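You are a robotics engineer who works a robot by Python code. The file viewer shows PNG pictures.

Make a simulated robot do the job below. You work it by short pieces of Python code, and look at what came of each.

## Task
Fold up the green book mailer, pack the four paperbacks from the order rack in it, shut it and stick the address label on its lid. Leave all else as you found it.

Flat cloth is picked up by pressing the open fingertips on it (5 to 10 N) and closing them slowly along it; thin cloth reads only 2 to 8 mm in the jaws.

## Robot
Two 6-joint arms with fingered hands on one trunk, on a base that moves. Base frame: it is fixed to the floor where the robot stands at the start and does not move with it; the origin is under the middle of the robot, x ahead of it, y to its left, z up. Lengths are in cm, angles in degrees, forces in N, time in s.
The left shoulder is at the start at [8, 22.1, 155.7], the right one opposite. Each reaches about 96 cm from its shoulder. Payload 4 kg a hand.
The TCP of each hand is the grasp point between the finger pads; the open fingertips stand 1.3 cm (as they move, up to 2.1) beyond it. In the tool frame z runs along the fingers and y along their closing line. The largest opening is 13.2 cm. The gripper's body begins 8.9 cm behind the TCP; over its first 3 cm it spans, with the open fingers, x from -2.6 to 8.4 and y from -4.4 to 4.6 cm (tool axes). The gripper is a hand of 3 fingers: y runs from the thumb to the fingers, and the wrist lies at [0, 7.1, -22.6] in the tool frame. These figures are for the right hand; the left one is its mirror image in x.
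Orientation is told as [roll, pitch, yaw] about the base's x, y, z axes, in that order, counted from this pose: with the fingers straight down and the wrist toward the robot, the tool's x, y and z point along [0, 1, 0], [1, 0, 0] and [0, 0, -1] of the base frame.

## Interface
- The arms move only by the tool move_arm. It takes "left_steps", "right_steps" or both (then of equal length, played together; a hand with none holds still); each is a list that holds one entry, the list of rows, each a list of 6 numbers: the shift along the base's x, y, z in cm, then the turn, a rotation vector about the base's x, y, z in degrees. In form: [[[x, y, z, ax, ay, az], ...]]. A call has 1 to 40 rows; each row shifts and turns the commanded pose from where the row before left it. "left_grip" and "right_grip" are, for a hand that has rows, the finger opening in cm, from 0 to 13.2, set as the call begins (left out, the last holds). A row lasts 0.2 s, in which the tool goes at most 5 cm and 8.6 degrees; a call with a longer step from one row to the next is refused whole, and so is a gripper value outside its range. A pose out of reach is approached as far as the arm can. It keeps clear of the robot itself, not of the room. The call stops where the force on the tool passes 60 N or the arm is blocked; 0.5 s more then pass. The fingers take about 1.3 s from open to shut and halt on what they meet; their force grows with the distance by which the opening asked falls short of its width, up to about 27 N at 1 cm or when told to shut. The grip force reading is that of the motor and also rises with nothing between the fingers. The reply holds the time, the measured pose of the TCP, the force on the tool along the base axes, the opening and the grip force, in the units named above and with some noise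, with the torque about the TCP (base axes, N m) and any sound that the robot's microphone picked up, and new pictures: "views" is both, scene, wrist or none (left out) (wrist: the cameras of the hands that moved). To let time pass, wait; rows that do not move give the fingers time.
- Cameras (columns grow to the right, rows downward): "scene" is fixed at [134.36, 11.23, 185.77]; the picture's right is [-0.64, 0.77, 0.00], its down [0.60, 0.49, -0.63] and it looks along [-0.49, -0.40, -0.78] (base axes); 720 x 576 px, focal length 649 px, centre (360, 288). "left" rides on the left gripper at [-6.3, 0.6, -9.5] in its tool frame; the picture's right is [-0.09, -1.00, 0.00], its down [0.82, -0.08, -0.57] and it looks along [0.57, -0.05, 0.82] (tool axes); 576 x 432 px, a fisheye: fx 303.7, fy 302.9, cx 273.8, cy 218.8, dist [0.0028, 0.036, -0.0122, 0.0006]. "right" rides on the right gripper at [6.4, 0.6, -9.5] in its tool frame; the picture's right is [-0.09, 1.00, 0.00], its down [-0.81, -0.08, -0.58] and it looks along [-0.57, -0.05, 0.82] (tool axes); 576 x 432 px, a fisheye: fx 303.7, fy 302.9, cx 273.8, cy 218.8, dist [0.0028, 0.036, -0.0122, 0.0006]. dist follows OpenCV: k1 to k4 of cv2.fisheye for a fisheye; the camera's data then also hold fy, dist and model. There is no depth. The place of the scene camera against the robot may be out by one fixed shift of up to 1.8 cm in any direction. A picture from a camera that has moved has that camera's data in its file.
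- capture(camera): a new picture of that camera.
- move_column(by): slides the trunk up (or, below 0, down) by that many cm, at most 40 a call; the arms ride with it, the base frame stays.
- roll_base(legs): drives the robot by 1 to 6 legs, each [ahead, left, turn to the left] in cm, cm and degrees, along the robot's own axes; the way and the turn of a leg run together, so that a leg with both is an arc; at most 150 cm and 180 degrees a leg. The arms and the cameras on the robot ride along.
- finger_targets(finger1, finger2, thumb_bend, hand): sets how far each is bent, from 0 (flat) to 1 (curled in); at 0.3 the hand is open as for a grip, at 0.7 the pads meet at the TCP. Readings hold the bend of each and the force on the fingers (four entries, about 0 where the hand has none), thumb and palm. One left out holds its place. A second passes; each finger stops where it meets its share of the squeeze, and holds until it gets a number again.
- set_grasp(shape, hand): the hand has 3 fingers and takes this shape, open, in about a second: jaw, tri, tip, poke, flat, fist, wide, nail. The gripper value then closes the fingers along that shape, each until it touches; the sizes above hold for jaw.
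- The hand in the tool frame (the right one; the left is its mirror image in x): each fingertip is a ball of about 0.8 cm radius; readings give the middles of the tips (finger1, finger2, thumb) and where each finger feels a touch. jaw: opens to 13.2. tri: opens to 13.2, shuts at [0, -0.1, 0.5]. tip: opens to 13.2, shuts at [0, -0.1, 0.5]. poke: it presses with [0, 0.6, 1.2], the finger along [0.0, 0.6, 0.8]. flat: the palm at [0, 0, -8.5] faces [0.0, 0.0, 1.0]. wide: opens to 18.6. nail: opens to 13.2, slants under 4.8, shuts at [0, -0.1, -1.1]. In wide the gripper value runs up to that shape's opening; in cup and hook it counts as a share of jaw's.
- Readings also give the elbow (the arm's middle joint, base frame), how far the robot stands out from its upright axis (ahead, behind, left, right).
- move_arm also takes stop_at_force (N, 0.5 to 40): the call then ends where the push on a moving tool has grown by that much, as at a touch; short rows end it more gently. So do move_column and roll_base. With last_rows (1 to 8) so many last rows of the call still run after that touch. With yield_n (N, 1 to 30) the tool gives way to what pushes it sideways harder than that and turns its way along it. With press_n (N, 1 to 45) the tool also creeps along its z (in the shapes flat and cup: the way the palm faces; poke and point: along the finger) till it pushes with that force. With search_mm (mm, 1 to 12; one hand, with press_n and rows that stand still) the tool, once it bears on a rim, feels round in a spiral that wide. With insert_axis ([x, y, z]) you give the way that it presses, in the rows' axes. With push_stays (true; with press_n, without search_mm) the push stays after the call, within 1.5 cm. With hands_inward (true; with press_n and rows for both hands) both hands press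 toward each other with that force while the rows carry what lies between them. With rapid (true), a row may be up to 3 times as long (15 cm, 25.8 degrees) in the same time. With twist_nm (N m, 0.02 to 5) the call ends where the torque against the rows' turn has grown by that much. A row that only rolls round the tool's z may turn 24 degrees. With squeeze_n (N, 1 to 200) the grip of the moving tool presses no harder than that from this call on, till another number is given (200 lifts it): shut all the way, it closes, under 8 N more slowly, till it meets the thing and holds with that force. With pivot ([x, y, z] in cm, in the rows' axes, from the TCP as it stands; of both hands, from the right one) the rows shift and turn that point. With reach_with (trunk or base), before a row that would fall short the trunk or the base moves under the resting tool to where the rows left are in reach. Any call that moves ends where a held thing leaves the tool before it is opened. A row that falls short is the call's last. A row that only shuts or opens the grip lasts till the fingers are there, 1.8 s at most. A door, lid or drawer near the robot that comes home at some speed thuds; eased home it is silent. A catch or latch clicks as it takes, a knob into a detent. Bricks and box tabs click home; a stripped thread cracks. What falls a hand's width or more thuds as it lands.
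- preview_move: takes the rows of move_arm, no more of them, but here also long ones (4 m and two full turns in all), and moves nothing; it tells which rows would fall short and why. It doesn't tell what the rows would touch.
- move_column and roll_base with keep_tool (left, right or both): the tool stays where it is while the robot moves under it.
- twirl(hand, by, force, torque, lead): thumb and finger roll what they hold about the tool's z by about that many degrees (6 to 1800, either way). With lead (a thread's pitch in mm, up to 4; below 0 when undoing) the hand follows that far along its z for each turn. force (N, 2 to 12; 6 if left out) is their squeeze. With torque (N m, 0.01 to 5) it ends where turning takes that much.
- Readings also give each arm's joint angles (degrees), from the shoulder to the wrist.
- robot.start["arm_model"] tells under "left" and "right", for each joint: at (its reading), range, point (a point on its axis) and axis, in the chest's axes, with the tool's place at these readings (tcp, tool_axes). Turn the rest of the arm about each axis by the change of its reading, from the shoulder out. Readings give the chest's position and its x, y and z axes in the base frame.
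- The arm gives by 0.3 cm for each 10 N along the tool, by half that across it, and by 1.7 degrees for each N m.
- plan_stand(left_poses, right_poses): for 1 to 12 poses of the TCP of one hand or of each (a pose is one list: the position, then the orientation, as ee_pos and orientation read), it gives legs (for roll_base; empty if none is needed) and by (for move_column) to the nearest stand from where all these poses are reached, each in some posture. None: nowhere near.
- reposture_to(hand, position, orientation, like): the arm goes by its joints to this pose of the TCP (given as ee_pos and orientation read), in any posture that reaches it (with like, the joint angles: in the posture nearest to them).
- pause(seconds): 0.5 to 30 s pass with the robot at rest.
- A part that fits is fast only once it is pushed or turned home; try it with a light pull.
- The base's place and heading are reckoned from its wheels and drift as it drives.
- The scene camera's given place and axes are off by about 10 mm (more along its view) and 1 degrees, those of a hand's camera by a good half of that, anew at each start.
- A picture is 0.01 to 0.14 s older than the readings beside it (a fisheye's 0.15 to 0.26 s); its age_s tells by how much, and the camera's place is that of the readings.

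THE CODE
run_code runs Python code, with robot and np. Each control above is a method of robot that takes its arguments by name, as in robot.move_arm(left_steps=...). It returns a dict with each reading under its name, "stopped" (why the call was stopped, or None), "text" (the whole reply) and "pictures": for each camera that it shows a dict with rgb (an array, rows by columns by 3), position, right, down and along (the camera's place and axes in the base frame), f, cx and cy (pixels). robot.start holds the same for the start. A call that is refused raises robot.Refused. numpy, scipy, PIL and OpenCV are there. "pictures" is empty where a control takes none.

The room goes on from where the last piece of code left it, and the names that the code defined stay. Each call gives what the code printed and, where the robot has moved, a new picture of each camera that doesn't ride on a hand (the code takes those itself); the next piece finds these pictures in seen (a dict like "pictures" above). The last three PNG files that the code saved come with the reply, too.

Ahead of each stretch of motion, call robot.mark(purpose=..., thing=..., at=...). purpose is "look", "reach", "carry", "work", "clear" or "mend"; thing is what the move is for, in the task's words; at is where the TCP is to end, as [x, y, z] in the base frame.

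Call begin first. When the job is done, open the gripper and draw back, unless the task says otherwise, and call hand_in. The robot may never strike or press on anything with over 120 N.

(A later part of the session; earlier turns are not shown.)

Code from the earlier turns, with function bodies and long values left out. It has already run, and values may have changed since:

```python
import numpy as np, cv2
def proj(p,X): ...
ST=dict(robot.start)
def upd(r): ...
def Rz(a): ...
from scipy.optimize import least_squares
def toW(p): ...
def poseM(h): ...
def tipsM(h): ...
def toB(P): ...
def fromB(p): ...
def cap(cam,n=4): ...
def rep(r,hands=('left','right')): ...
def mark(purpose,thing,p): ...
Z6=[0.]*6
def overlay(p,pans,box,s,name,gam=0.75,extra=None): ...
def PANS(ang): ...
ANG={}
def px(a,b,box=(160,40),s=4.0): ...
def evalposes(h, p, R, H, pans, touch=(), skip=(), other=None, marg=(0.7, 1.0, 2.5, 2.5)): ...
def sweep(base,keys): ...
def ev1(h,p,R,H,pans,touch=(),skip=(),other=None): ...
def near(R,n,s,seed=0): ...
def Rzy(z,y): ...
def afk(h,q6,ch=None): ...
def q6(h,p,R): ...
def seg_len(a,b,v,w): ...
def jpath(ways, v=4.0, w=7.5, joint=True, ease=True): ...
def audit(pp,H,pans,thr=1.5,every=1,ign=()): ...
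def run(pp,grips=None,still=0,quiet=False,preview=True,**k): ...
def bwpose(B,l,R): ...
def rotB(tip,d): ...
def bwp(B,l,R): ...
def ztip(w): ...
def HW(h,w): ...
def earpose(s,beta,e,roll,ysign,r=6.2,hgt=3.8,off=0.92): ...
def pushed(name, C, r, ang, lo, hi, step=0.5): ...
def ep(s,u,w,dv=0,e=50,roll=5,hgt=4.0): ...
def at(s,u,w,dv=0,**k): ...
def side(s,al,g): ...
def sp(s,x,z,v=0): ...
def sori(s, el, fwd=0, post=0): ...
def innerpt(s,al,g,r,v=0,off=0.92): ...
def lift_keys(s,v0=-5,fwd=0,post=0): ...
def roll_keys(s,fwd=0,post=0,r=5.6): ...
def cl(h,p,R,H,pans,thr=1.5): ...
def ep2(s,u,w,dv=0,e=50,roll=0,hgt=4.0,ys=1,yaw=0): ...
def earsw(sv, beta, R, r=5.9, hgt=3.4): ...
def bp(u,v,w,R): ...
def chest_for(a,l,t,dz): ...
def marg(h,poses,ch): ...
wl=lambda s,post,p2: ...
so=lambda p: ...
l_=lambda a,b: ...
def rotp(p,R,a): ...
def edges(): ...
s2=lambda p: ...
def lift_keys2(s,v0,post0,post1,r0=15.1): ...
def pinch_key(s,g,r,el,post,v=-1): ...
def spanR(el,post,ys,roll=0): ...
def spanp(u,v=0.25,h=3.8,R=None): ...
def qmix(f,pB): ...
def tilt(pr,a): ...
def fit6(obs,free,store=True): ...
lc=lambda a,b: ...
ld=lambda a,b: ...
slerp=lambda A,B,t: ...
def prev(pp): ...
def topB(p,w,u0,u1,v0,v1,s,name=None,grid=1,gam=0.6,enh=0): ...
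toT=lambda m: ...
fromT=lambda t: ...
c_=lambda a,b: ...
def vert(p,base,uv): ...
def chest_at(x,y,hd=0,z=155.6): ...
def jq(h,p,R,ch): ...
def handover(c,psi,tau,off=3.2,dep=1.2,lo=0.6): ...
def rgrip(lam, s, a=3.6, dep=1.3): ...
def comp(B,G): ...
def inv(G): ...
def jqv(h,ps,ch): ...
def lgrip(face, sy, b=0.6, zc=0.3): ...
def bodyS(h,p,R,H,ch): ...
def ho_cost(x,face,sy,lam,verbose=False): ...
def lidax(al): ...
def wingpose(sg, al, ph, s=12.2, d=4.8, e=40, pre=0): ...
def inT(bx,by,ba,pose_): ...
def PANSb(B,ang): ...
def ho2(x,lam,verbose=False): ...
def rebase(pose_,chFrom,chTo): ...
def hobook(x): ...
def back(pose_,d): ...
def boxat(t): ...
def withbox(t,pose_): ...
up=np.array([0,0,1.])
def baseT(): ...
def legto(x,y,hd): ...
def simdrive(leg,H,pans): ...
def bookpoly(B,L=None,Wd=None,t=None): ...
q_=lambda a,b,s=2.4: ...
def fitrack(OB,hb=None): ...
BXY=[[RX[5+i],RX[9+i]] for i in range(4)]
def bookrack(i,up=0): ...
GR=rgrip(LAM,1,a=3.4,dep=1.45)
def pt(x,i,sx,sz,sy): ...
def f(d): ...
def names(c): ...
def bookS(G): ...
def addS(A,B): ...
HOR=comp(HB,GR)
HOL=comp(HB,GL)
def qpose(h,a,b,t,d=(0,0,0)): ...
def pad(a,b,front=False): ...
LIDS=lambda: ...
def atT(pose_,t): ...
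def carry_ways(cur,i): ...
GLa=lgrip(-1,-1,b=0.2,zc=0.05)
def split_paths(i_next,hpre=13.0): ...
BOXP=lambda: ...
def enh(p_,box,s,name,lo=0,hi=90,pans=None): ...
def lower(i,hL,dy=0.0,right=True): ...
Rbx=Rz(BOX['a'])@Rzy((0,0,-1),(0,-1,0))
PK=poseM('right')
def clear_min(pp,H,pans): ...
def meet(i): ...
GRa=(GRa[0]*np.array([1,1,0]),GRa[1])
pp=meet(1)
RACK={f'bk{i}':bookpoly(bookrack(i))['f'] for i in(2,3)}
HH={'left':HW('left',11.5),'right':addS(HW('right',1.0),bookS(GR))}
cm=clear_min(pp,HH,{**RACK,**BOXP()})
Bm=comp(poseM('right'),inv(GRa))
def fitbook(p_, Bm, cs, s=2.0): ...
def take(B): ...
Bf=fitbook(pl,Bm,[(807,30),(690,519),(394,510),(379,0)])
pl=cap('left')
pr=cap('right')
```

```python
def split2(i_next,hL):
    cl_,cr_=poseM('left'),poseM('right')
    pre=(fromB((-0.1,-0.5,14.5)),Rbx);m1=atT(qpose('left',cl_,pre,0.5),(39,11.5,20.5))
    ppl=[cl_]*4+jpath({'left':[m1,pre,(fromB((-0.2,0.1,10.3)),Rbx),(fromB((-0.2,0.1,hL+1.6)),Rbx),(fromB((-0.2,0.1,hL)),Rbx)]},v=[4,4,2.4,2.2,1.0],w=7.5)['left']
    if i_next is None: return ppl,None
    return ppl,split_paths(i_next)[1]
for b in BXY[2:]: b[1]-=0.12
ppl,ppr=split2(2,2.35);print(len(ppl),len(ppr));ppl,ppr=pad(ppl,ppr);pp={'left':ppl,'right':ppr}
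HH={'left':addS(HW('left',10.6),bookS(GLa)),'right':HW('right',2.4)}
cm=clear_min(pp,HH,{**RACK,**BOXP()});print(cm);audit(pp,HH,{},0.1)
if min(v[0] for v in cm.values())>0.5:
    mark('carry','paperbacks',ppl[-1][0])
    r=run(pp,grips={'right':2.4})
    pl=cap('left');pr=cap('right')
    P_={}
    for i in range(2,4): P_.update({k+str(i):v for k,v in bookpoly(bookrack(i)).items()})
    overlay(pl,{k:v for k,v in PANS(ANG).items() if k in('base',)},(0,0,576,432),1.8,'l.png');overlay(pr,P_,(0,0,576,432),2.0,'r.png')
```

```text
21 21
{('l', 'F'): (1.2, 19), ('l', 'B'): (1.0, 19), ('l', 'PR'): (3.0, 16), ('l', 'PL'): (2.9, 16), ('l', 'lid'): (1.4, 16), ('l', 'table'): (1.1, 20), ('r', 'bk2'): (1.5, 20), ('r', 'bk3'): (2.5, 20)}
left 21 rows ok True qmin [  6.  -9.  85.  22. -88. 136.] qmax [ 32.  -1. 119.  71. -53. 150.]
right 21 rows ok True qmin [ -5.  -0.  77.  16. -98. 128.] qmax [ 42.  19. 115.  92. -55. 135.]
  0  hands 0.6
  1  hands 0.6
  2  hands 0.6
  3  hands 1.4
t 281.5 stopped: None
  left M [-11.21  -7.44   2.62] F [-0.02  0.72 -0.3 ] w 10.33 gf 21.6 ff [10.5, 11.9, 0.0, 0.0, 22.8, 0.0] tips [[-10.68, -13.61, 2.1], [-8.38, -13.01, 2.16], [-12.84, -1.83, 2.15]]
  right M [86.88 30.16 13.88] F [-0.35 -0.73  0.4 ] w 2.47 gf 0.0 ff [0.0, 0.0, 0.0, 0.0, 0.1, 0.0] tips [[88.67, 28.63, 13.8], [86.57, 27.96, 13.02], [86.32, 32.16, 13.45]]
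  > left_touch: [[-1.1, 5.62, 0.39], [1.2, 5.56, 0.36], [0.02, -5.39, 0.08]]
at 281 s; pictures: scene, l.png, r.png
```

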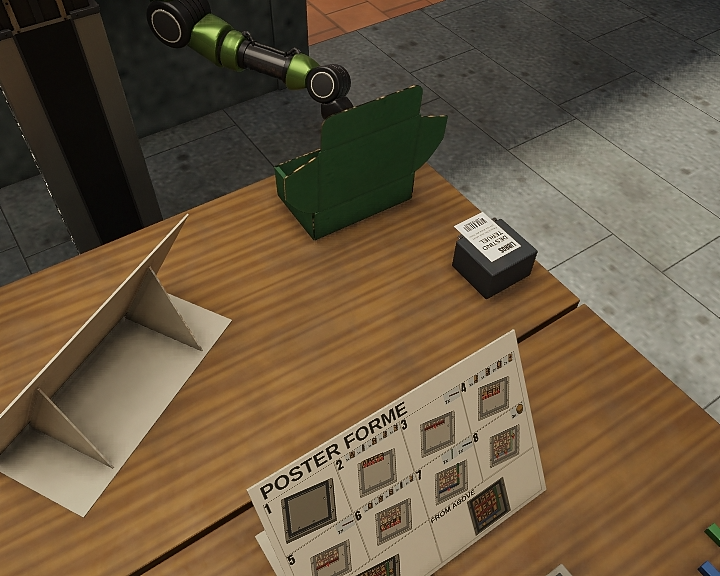

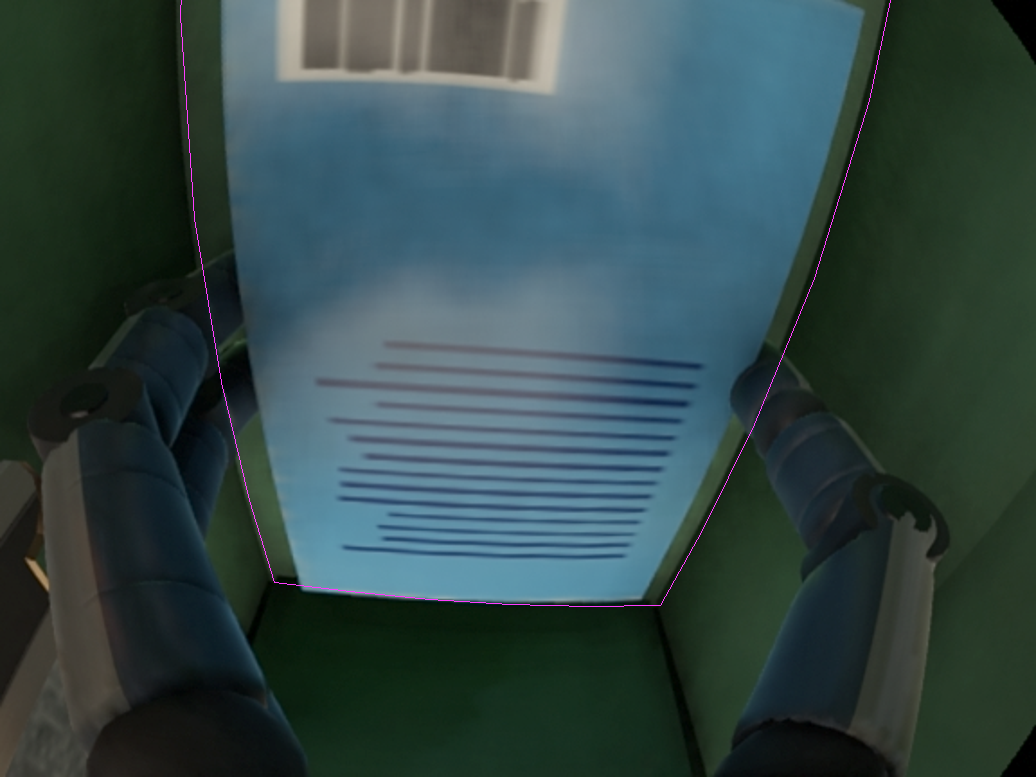

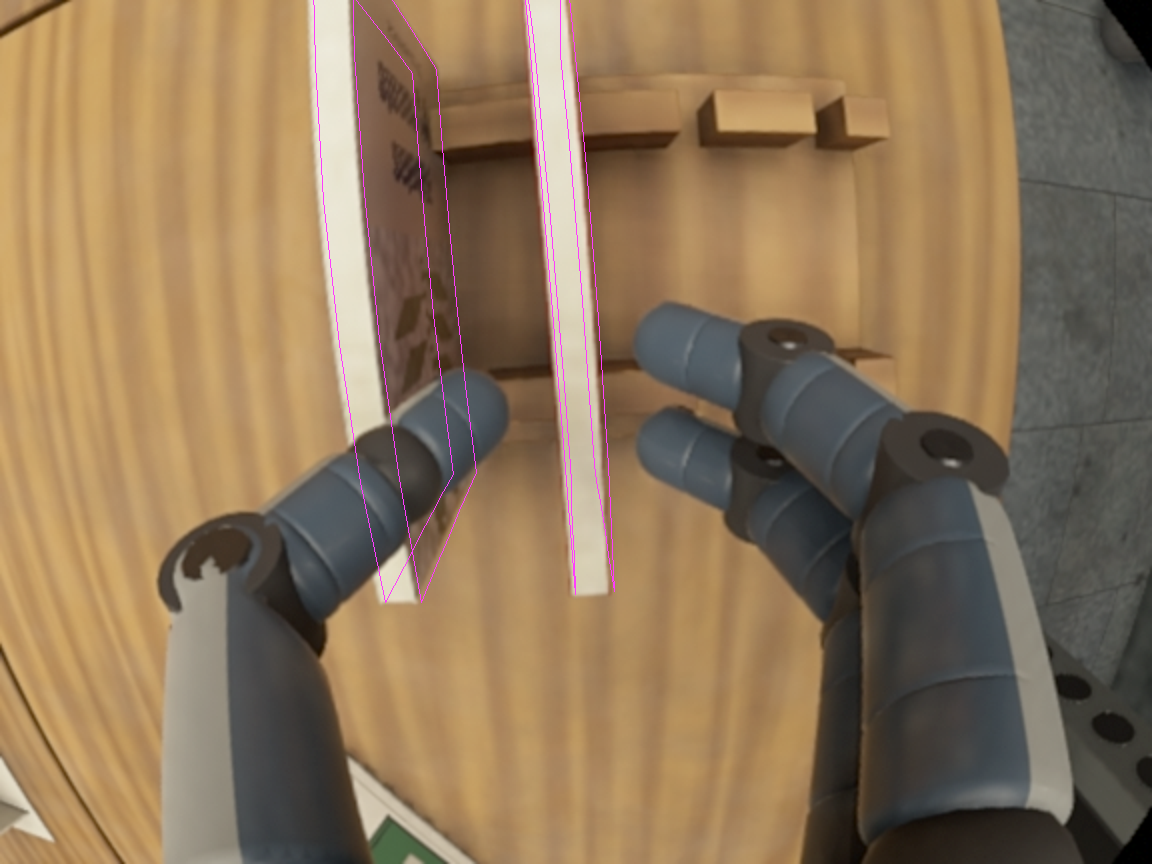

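```python
def swap(i,dz):
    global PK,GRa
    pl0,Rl0=poseM('left');pk=comp(bookrack(i),GR);pc,Rc=poseM('right');d=pk[0]-pc;d[:2]=0
    ts=(0.25,0.6,0.88,1)
    mark('reach','paperbacks',pk[0])
    r=run({'left':[(pl0-dz*t*up,Rl0) for t in ts],'right':[(pc+d*t,Rc) for t in ts]},quiet=True)
    print('L',toB(poseM('left')[0]).round(2),ST['left_contact_force'],'R',toT(poseM('right')[0]).round(2),ST['right_finger forces'],r['stopped'])
    if r['stopped'] or max(ST['right_finger forces'])>1: raise Exception('touch')
    r=upd(robot.move_arm(left_steps=[[Z6]*2],right_steps=[[Z6]*2],left_grip=11.5,right_grip=0,squeeze_n=200));rep(r)
    PK=poseM('right');GRa=comp(inv(bookrack(i)),PK);GRa=(GRa[0]*np.array([1,1,0]),GRa[1])
    if not(0.4<ST['right_width']<1.3): raise Exception('grip')
swap(2,0.35)
pl=cap('left');overlay(pl,{},(0,0,576,432),1.6,'b.png')
pp=meet(2);RACK={f'bk{i}':bookpoly(bookrack(i))['f'] for i in(3,)}
HH={'left':HW('left',11.5),'right':addS(HW('right',1.0),bookS(GR))}
cm=clear_min(pp,HH,{**RACK,**BOXP()});print(cm);audit(pp,HH,{},0.1)
if min(v[0] for v in cm.values())>0.4 and ('r','card') not in cm:
    mark('carry','paperbacks',HOR[0])
    r=run(pp,still=1)
    pl=cap('left');pr=cap('right')
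    Bm=comp(poseM('right'),inv(GRa))
    overlay(pl,bookpoly(Bm),(0,0,576,432),2.0,'l.png');overlay(pr,bookpoly(Bm),(0,0,576,432),1.6,'r.png')
```

```text
L [-0.29  0.05  2.1 ] [-0.2, 0.2, 0.7] R [127.29  21.78  10.6 ] [0.0, 0.1, 0.0, 0.1, 0.0, 0.1] None
t 284.1 stopped: None
  left M [-11.27  -7.51   2.17] F [ 0.95 -0.31  0.9 ] w 11.43 gf 0.1 ff [0.0, 0.1, 0.1, 0.0, 0.0, 0.0] tips [[-10.67, -14.04, 1.73], [-8.31, -13.51, 1.72], [-13.05, -0.99, 1.76]]
  right M [86.72 30.11 10.43] F [ 0.23 -0.33 -0.3 ] w 0.8 gf 27.0 ff [13.1, 12.8, 0.0, 0.0, 25.0, 0.0] tips [[88.26, 29.62, 10.37], [86.09, 28.96, 9.55], [86.49, 31.14, 10.17]]
  > right_touch: [[1.11, 0.38, 0.5], [-1.22, 0.37, 0.41], [0.02, -0.54, 0.31]]
17 22
{('l', 'F'): (0.7, 0), ('l', 'B'): (0.7, 0), ('l', 'lid'): (1.0, 2), ('l', 'table'): (2.4, 0), ('r', 'bk3'): (1.6, 0), ('r', 'table'): (1.6, 0)}
left 22 rows ok True qmin [ 14.  -6.  87.  23. -95. 137.] qmax [ 35.  -0. 119.  74. -55. 153.]
right 22 rows ok True qmin [ -5. -10.  73.  15. -95. 127.] qmax [ 41.  19. 125.  91. -51. 136.]
t 289.8 stopped: None
  left M [18.66 -1.91 28.66] F [ 1.82 -1.04  0.3 ] w 11.43 gf 0.1 ff [0.0, 0.0, 0.0, 0.0, 0.0, 0.0] tips [[15.9, -6.81, 25.24], [17.26, -8.18, 26.72], [21.49, 3.81, 30.89]]
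  right M [27.89 -0.24 27.45] F [ 0.19 -0.97 -1.8 ] w 0.81 gf 27.2 ff [13.7, 12.6, 0.1, 0.1, 25.3, 0.1] tips [[27.79, 0.37, 25.96], [28.81, -1.53, 27.12], [26.98, -0.39, 28.03]]
  > right_touch: [[1.05, 0.35, 0.39], [-1.23, 0.41, 0.4], [0.01, -0.6, 0.23]]
at 290 s; pictures: scene, b.png, l.png, r.png
```

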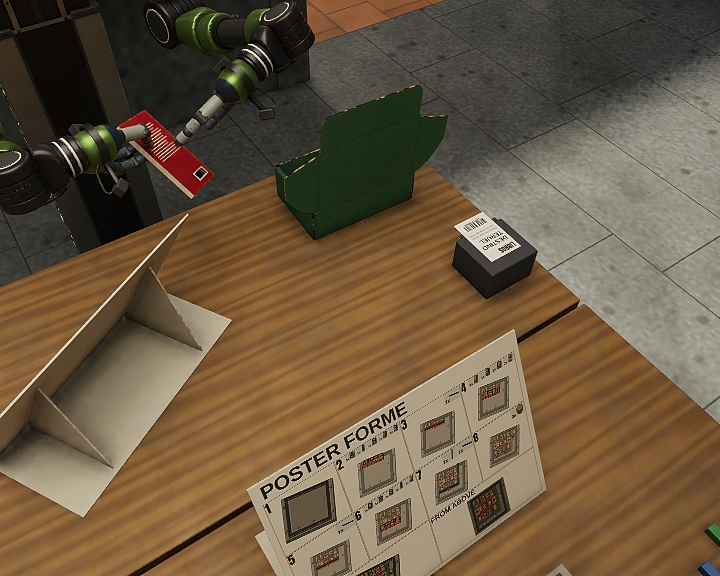

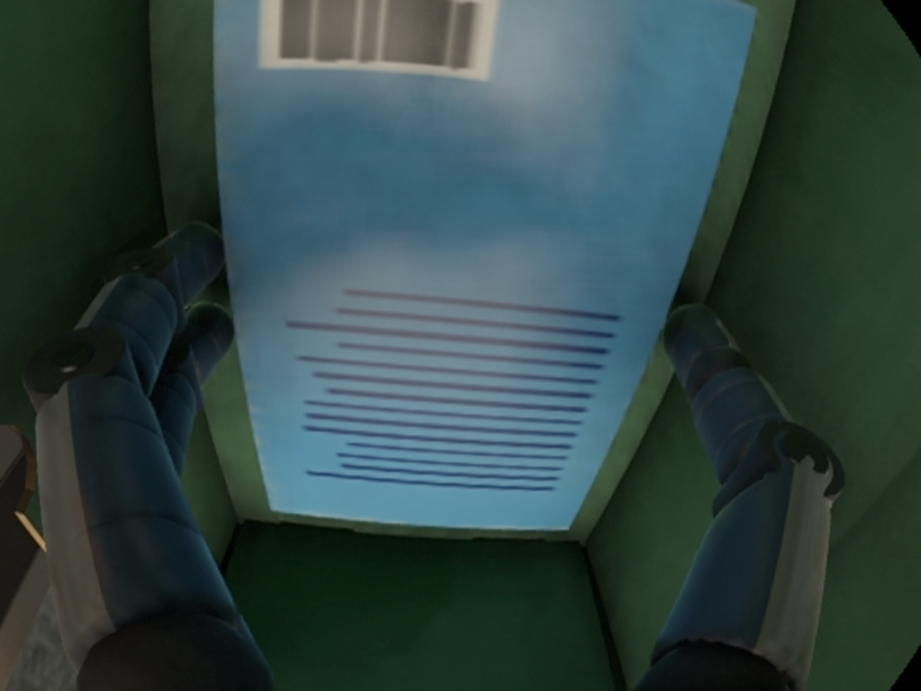

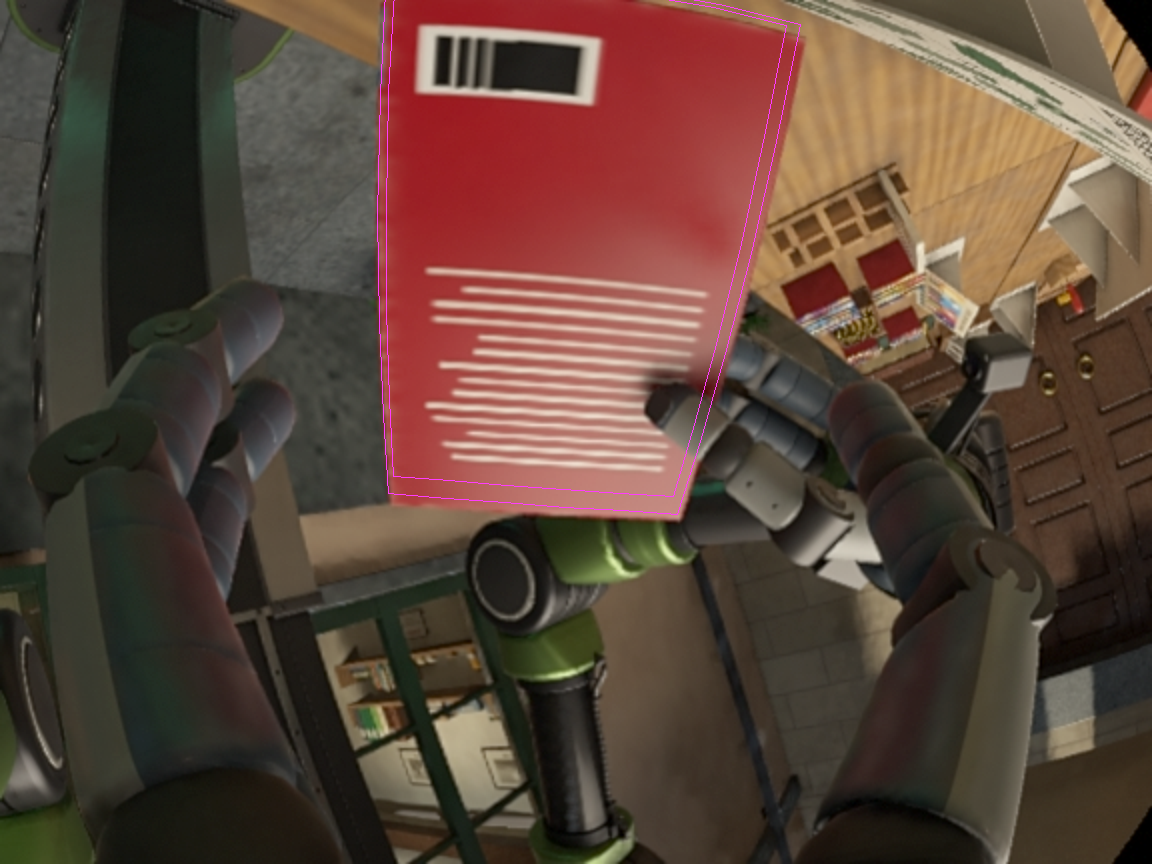

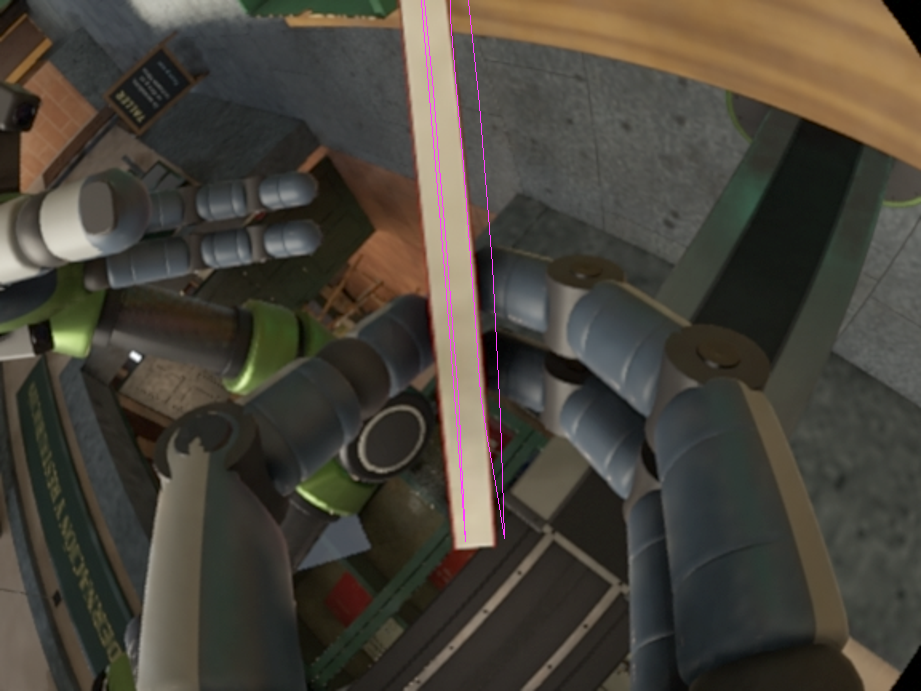

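```python
Bm=(Bm[0]-0.1*Bm[1][:,2],Bm[1])
Bf=fitbook(pl,Bm,[(803,38),(682,521),(390,504),(383,0)])
take(Bf)
pl=cap('left');pr=cap('right')
overlay(pl,bookpoly(Bf),(0,0,576,432),1.6,'l.png');overlay(pr,{},(100,0,420,240),3,'r.png')
```

```text
book fit [-0.38  0.09 -0.36] [-1.1 -0.8 -1.2  0.8  1.1 -0.2  1.1]
t 292.8 stopped: None
  left M [24.09 -1.96 24.  ] F [ 0.6   1.76 -0.3 ] w 10.39 gf 22.1 ff [11.5, 11.4, 0.0, 0.1, 23.7, 0.0] tips [[21.53, -6.61, 20.62], [22.78, -7.87, 22.14], [26.58, 3.0, 25.88]]
  right M [27.88 -0.25 27.44] F [-0.48 -1.06 -0.4 ] w 0.8 gf 26.9 ff [12.9, 12.1, 0.1, 0.0, 24.5, 0.0] tips [[27.78, 0.36, 25.95], [28.8, -1.54, 27.11], [26.98, -0.4, 28.02]]
  > left_touch: [[-1.2, 5.77, 0.49], [1.24, 5.74, 0.46], [-0.07, -5.29, 0.23]]
  > right_touch: [[1.09, 0.42, 0.41], [-1.19, 0.35, 0.42], [-0.04, -0.61, 0.29]]
[array([ 1.44, -5.98,  0.33]), array([-0.89, -6.03,  0.24]), array([0.23, 6.03, 0.12])]
at 293 s; pictures: scene, l.png, r.png
```

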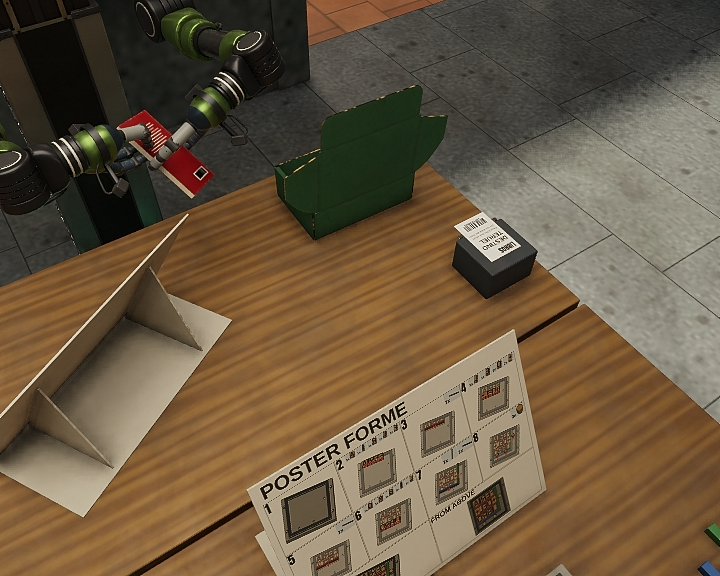

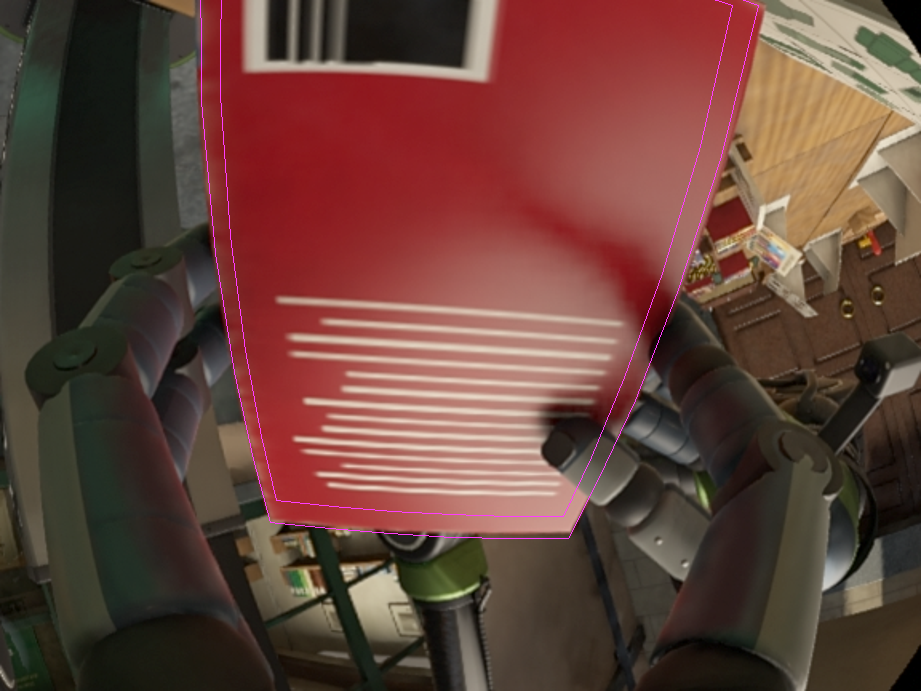

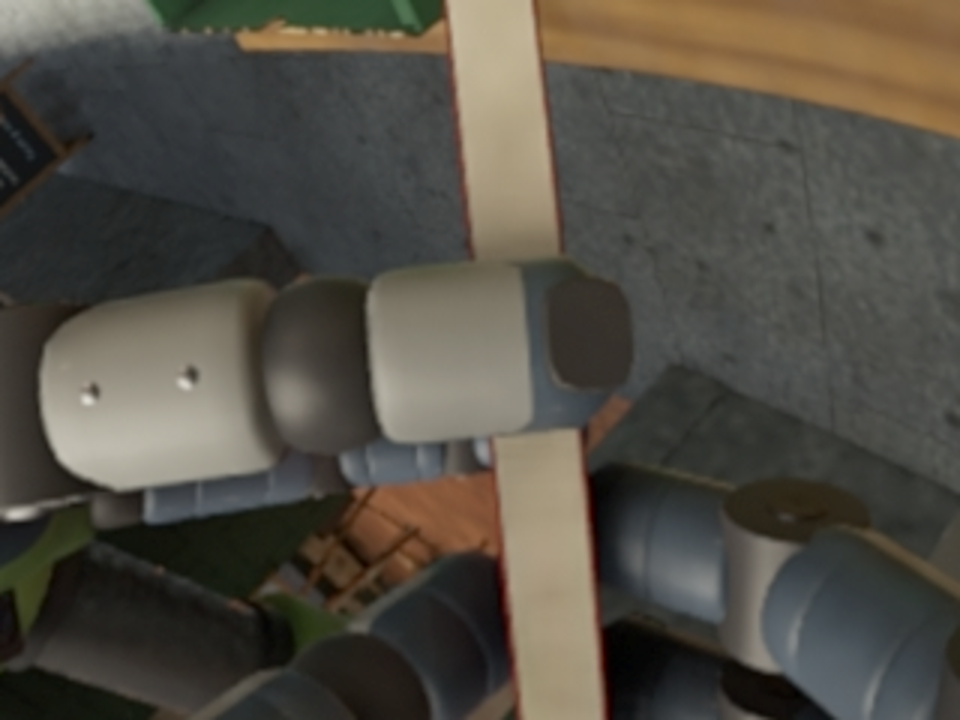

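```python
BXY[3][1]+=0.05
ppl,ppr=split2(3,3.45);print(len(ppl),len(ppr));ppl,ppr=pad(ppl,ppr);pp={'left':ppl,'right':ppr}
HH={'left':addS(HW('left',10.6),bookS(GLa)),'right':HW('right',2.4)}
cm=clear_min(pp,HH,{**RACK,**BOXP()});print(cm);audit(pp,HH,{},0.1)
if min(v[0] for v in cm.values())>0.5 and ('r','card') not in cm:
    mark('carry','paperbacks',ppl[-1][0])
    r=run(pp,grips={'right':2.4})
    pl=cap('left');pr=cap('right')
    overlay(pl,{k:v for k,v in PANS(ANG).items() if k in('base',)},(0,0,576,432),1.6,'l.png');overlay(pr,bookpoly(bookrack(3)),(0,0,576,432),2.0,'r.png')
```

```text
21 22
{('l', 'F'): (1.2, 19), ('l', 'B'): (1.1, 19), ('l', 'PR'): (3.1, 16), ('l', 'PL'): (3.0, 16), ('l', 'lid'): (1.4, 16), ('l', 'table'): (2.2, 20), ('r', 'bk3'): (1.4, 21)}
left 22 rows ok True qmin [  7.  -9.  87.  23. -88. 137.] qmax [ 32.  -1. 119.  72. -54. 148.]
right 22 rows ok True qmin [ -5.   2.  67.  14. -98. 129.] qmax [ 38.  25. 113.  92. -51. 137.]
  0  hands 0.6
  1  hands 0.6
  2  hands 0.5
  3  hands 1.4
t 298.6 stopped: None
  left M [-11.01  -7.43   3.58] F [-0.58 -0.04 -0.2 ] w 10.34 gf 21.5 ff [11.8, 11.4, 0.1, 0.1, 23.2, 0.0] tips [[-10.44, -13.67, 2.98], [-8.18, -13.08, 3.06], [-12.61, -1.8, 3.22]]
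  right M [85.46 34.98 14.1 ] F [-0.52 -0.12 -0.3 ] w 2.35 gf 0.1 ff [0.0, 0.0, 0.0, 0.0, 0.1, 0.1] tips [[87.2, 33.4, 14.07], [85.1, 32.75, 13.26], [84.87, 37.07, 13.72]]
  > left_touch: [[-1.21, 5.71, 0.49], [1.24, 5.71, 0.5], [-0.02, -5.31, 0.18]]
at 299 s; pictures: scene, l.png, r.png
```

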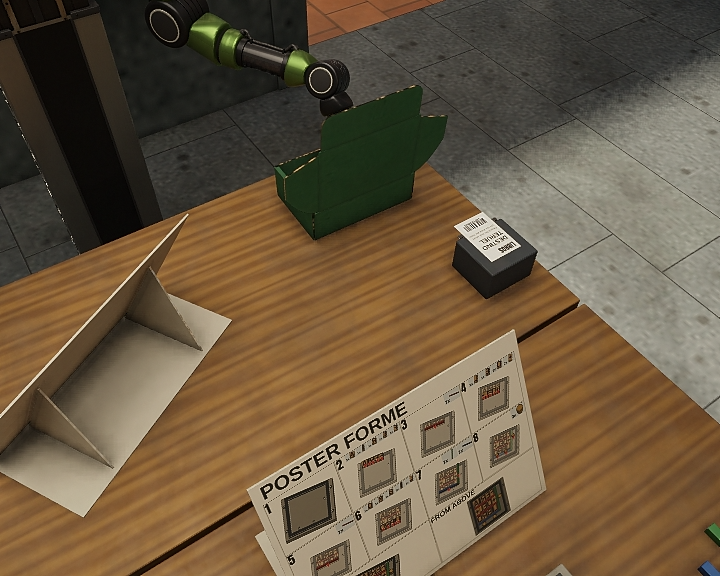

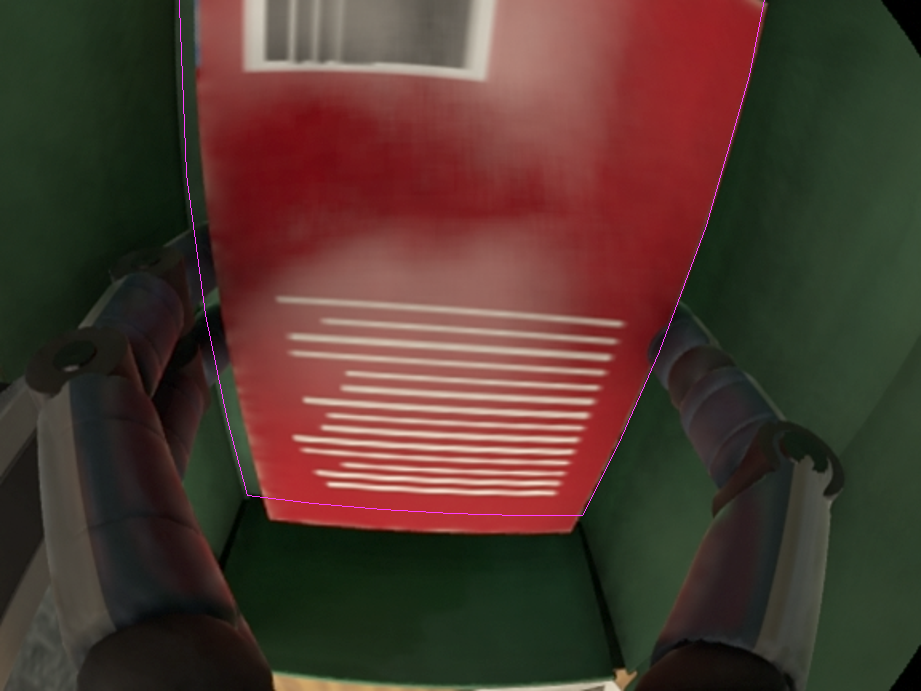

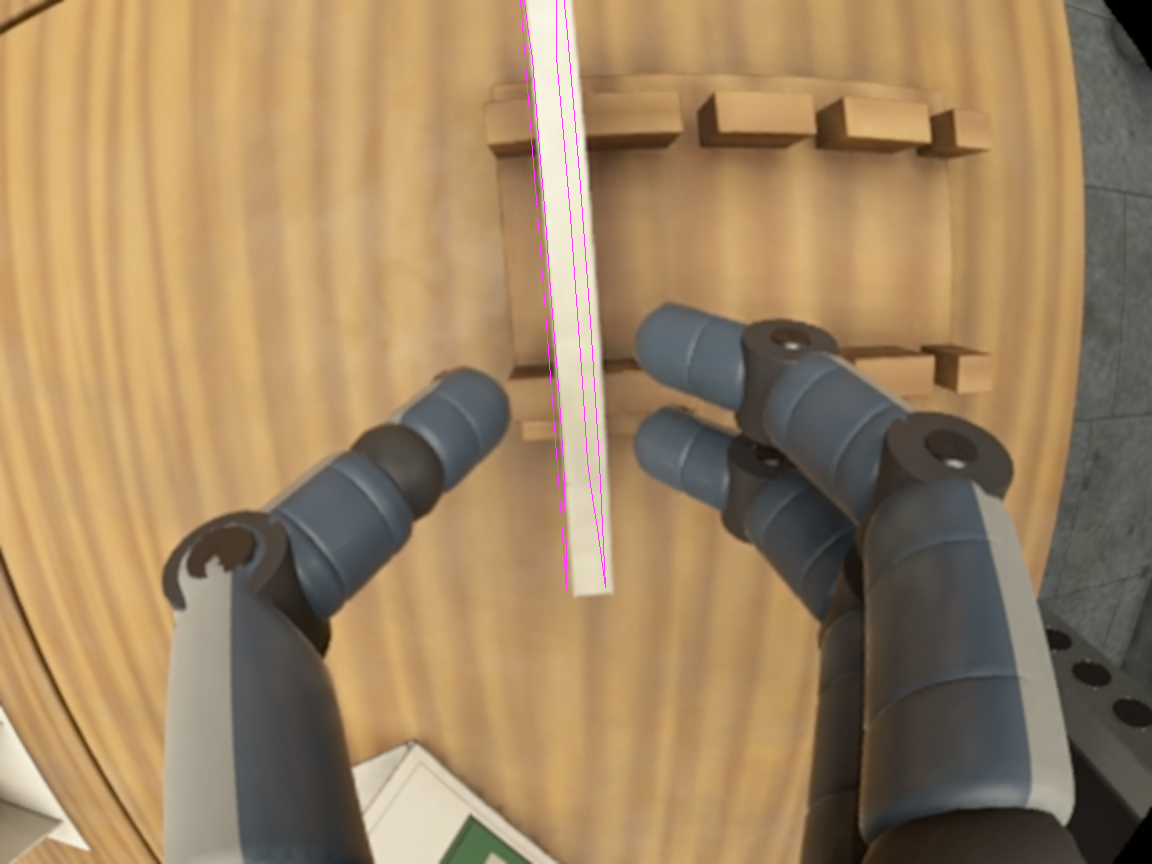

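```python
swap(3,0.4)
pl=cap('left');overlay(pl,{},(0,0,576,432),1.6,'b.png')
pp=meet(3)
HH={'left':HW('left',11.5),'right':addS(HW('right',1.0),bookS(GR))}
cm=clear_min(pp,HH,{**BOXP()});print(cm);audit(pp,HH,{},0.1)
if min(v[0] for v in cm.values())>0.4 and ('r','card') not in cm:
    mark('carry','paperbacks',HOR[0])
    r=run(pp,still=1)
    pl=cap('left');pr=cap('right')
    Bm=comp(poseM('right'),inv(GRa))
    overlay(pl,bookpoly(Bm),(0,0,576,432),2.0,'l.png');overlay(pr,bookpoly(Bm),(0,0,576,432),1.6,'r.png')
```

```text
L [-0.16  0.1   3.22] [0.5, 0.5, 0.7] R [127.24  26.66  10.45] [0.0, 0.0, 0.0, 0.0, 0.1, 0.1] None
t 302.0 stopped: None
  left M [-11.15  -7.43   3.3 ] F [ 0.79 -0.79  0.1 ] w 11.37 gf 0.1 ff [0.0, 0.0, 0.1, 0.0, 0.0, 0.1] tips [[-10.53, -13.96, 2.81], [-8.21, -13.4, 2.74], [-12.96, -0.98, 2.93]]
  right M [85.39 34.85 10.43] F [-0.12 -0.7   0.5 ] w 0.64 gf 26.8 ff [12.0, 13.3, 0.0, 0.0, 24.9, 0.1] tips [[86.99, 34.07, 10.36], [84.79, 33.45, 9.58], [85.26, 35.73, 10.22]]
  > right_touch: [[1.24, 0.73, 0.55], [-1.14, 0.75, 0.58], [0.0, -0.37, 0.29]]
17 22
{('l', 'F'): (0.8, 0), ('l', 'B'): (0.7, 0), ('l', 'lid'): (1.0, 2), ('l', 'table'): (3.4, 0), ('r', 'table'): (1.5, 0)}
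left 22 rows ok True qmin [ 14.  -6.  90.  23. -95. 138.] qmax [ 35.  -0. 119.  74. -56. 153.]
right 22 rows ok True qmin [ -5.  -8.  62.  14. -95. 129.] qmax [ 38.  26. 123.  91. -47. 138.]
t 307.8 stopped: None
  left M [18.62 -2.01 28.47] F [-0.41 -0.29 -0.3 ] w 11.37 gf 0.0 ff [0.0, 0.1, 0.1, 0.0, 0.0, 0.0] tips [[15.87, -6.91, 25.06], [17.25, -8.24, 26.49], [21.43, 3.68, 30.65]]
  right M [27.85 -0.18 27.53] F [ 0.52  0.12 -0.8 ] w 0.61 gf 27.5 ff [13.4, 12.5, 0.1, 0.0, 25.0, 0.2] tips [[27.99, 0.47, 26.02], [28.86, -1.45, 27.06], [27.05, -0.26, 27.97]]
  > right_touch: [[1.23, 0.61, 0.35], [-1.1, 0.61, 0.48], [0.08, -0.35, 0.33]]
at 308 s; pictures: scene, b.png, l.png, r.png
```

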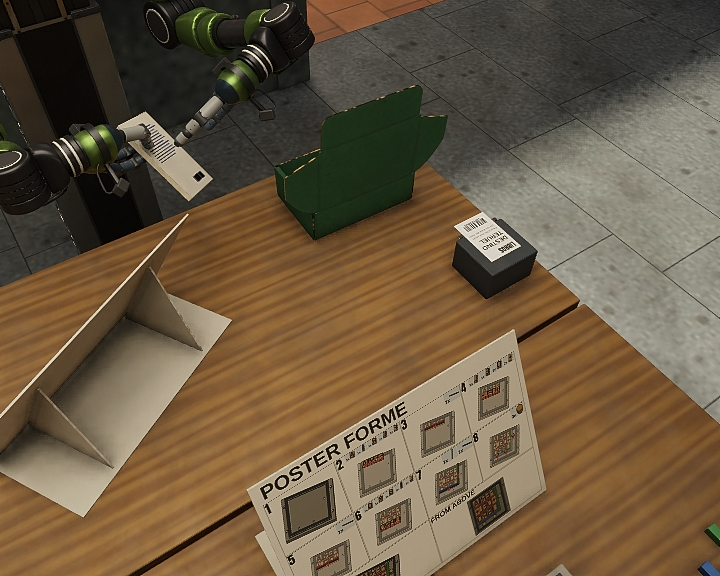

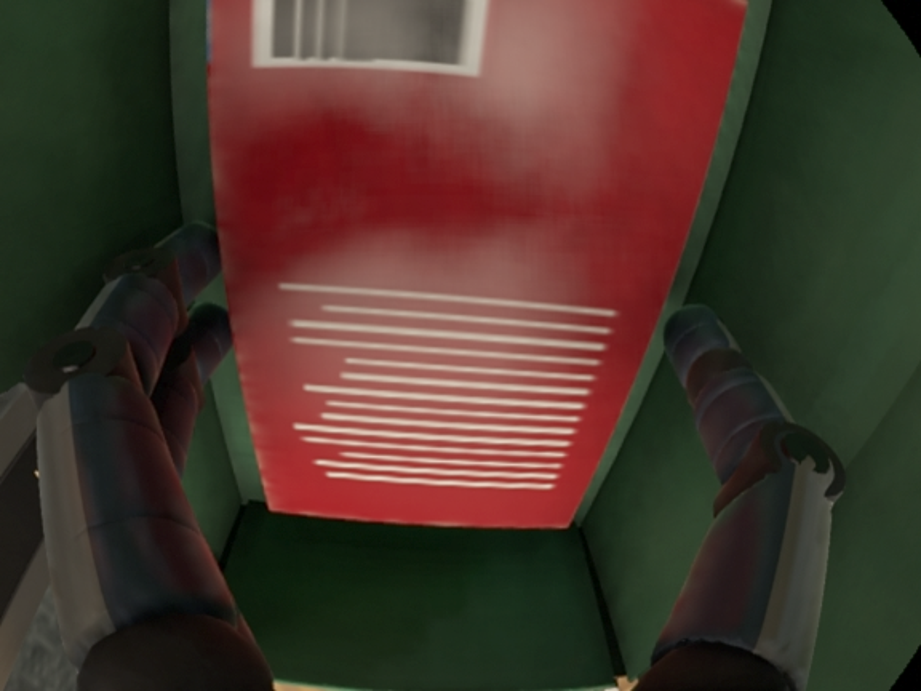

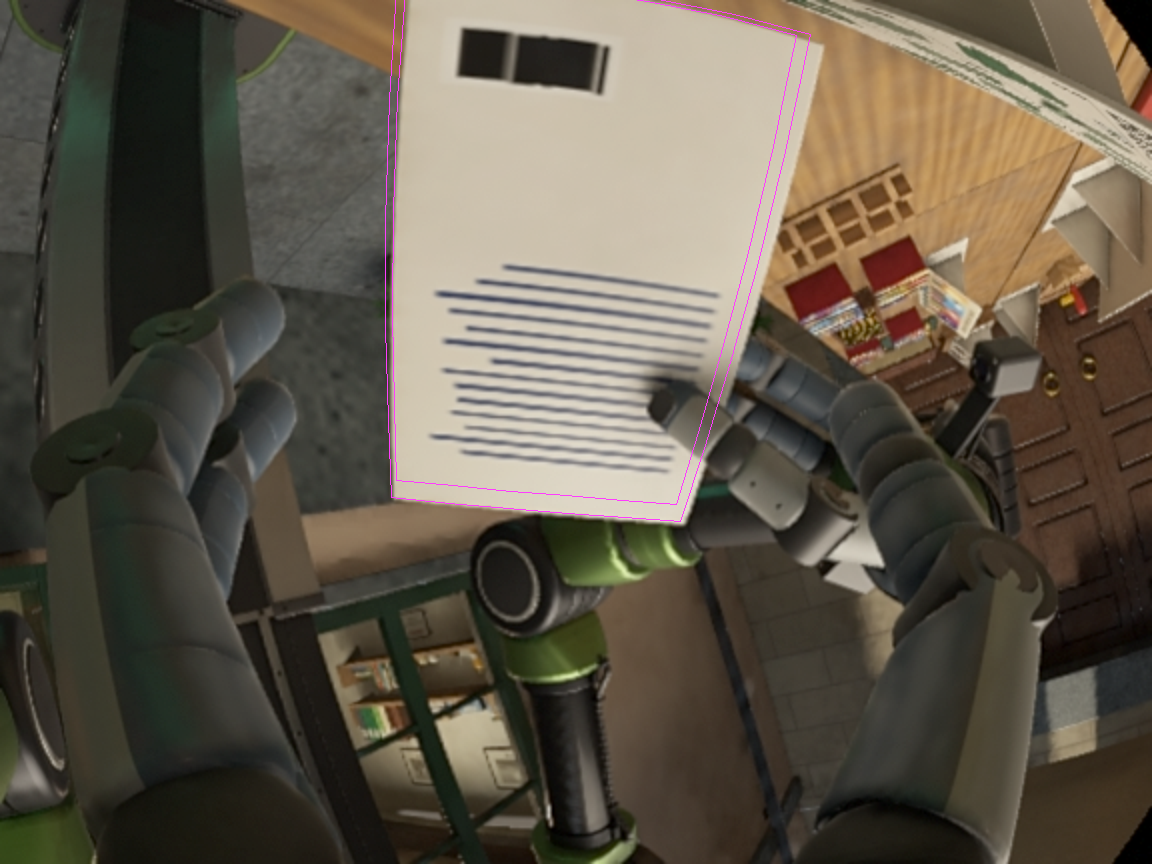

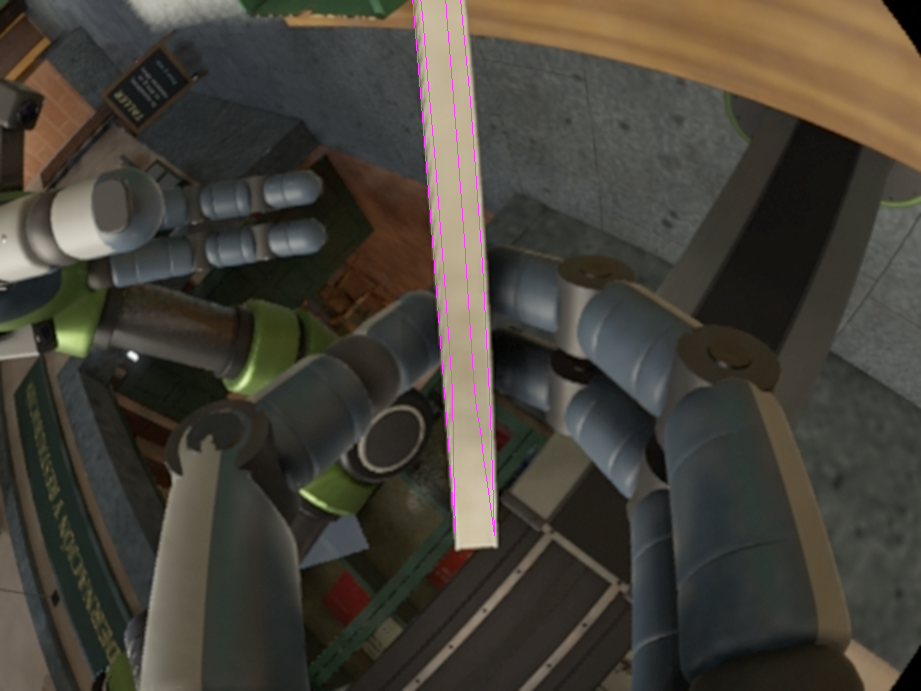

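```python
Bf=fitbook(pl,Bm,[(823,45),(686,526),(392,499),(404,0)])
take(Bf)
pl=cap('left');pr=cap('right')
overlay(pl,bookpoly(Bf),(0,0,576,432),1.6,'l.png');overlay(pr,{},(100,0,420,240),3,'r.png')
```

```text
book fit [-0.12  0.22  0.69] [-1.9 -0.5 -1.8 -0.5  1.5  0.   1.8]
t 310.9 stopped: None
  left M [24.19 -1.57 24.11] F [ 0.03 -0.22 -0.2 ] w 10.41 gf 22.3 ff [11.4, 11.7, 0.0, 0.0, 22.2, 0.0] tips [[21.5, -6.03, 20.69], [22.86, -7.43, 22.14], [26.75, 3.44, 26.19]]
  right M [27.86 -0.16 27.56] F [-0.78  1.29  0.3 ] w 0.62 gf 26.8 ff [13.3, 12.8, 0.0, 0.0, 26.3, 0.0] tips [[28.0, 0.49, 26.05], [28.87, -1.43, 27.09], [26.94, -0.37, 27.96]]
  > left_touch: [[-1.15, 5.58, 0.52], [1.18, 5.62, 0.42], [0.07, -5.4, 0.2]]
  > right_touch: [[1.18, 0.65, 0.4], [-1.2, 0.62, 0.57], [0.08, -0.38, 0.4]]
[array([ 1.38, -5.73,  0.19]), array([-1.05, -5.82,  0.25]), array([ 0.15,  6.35, -0.  ])]
at 311 s; pictures: scene, l.png, r.png
```

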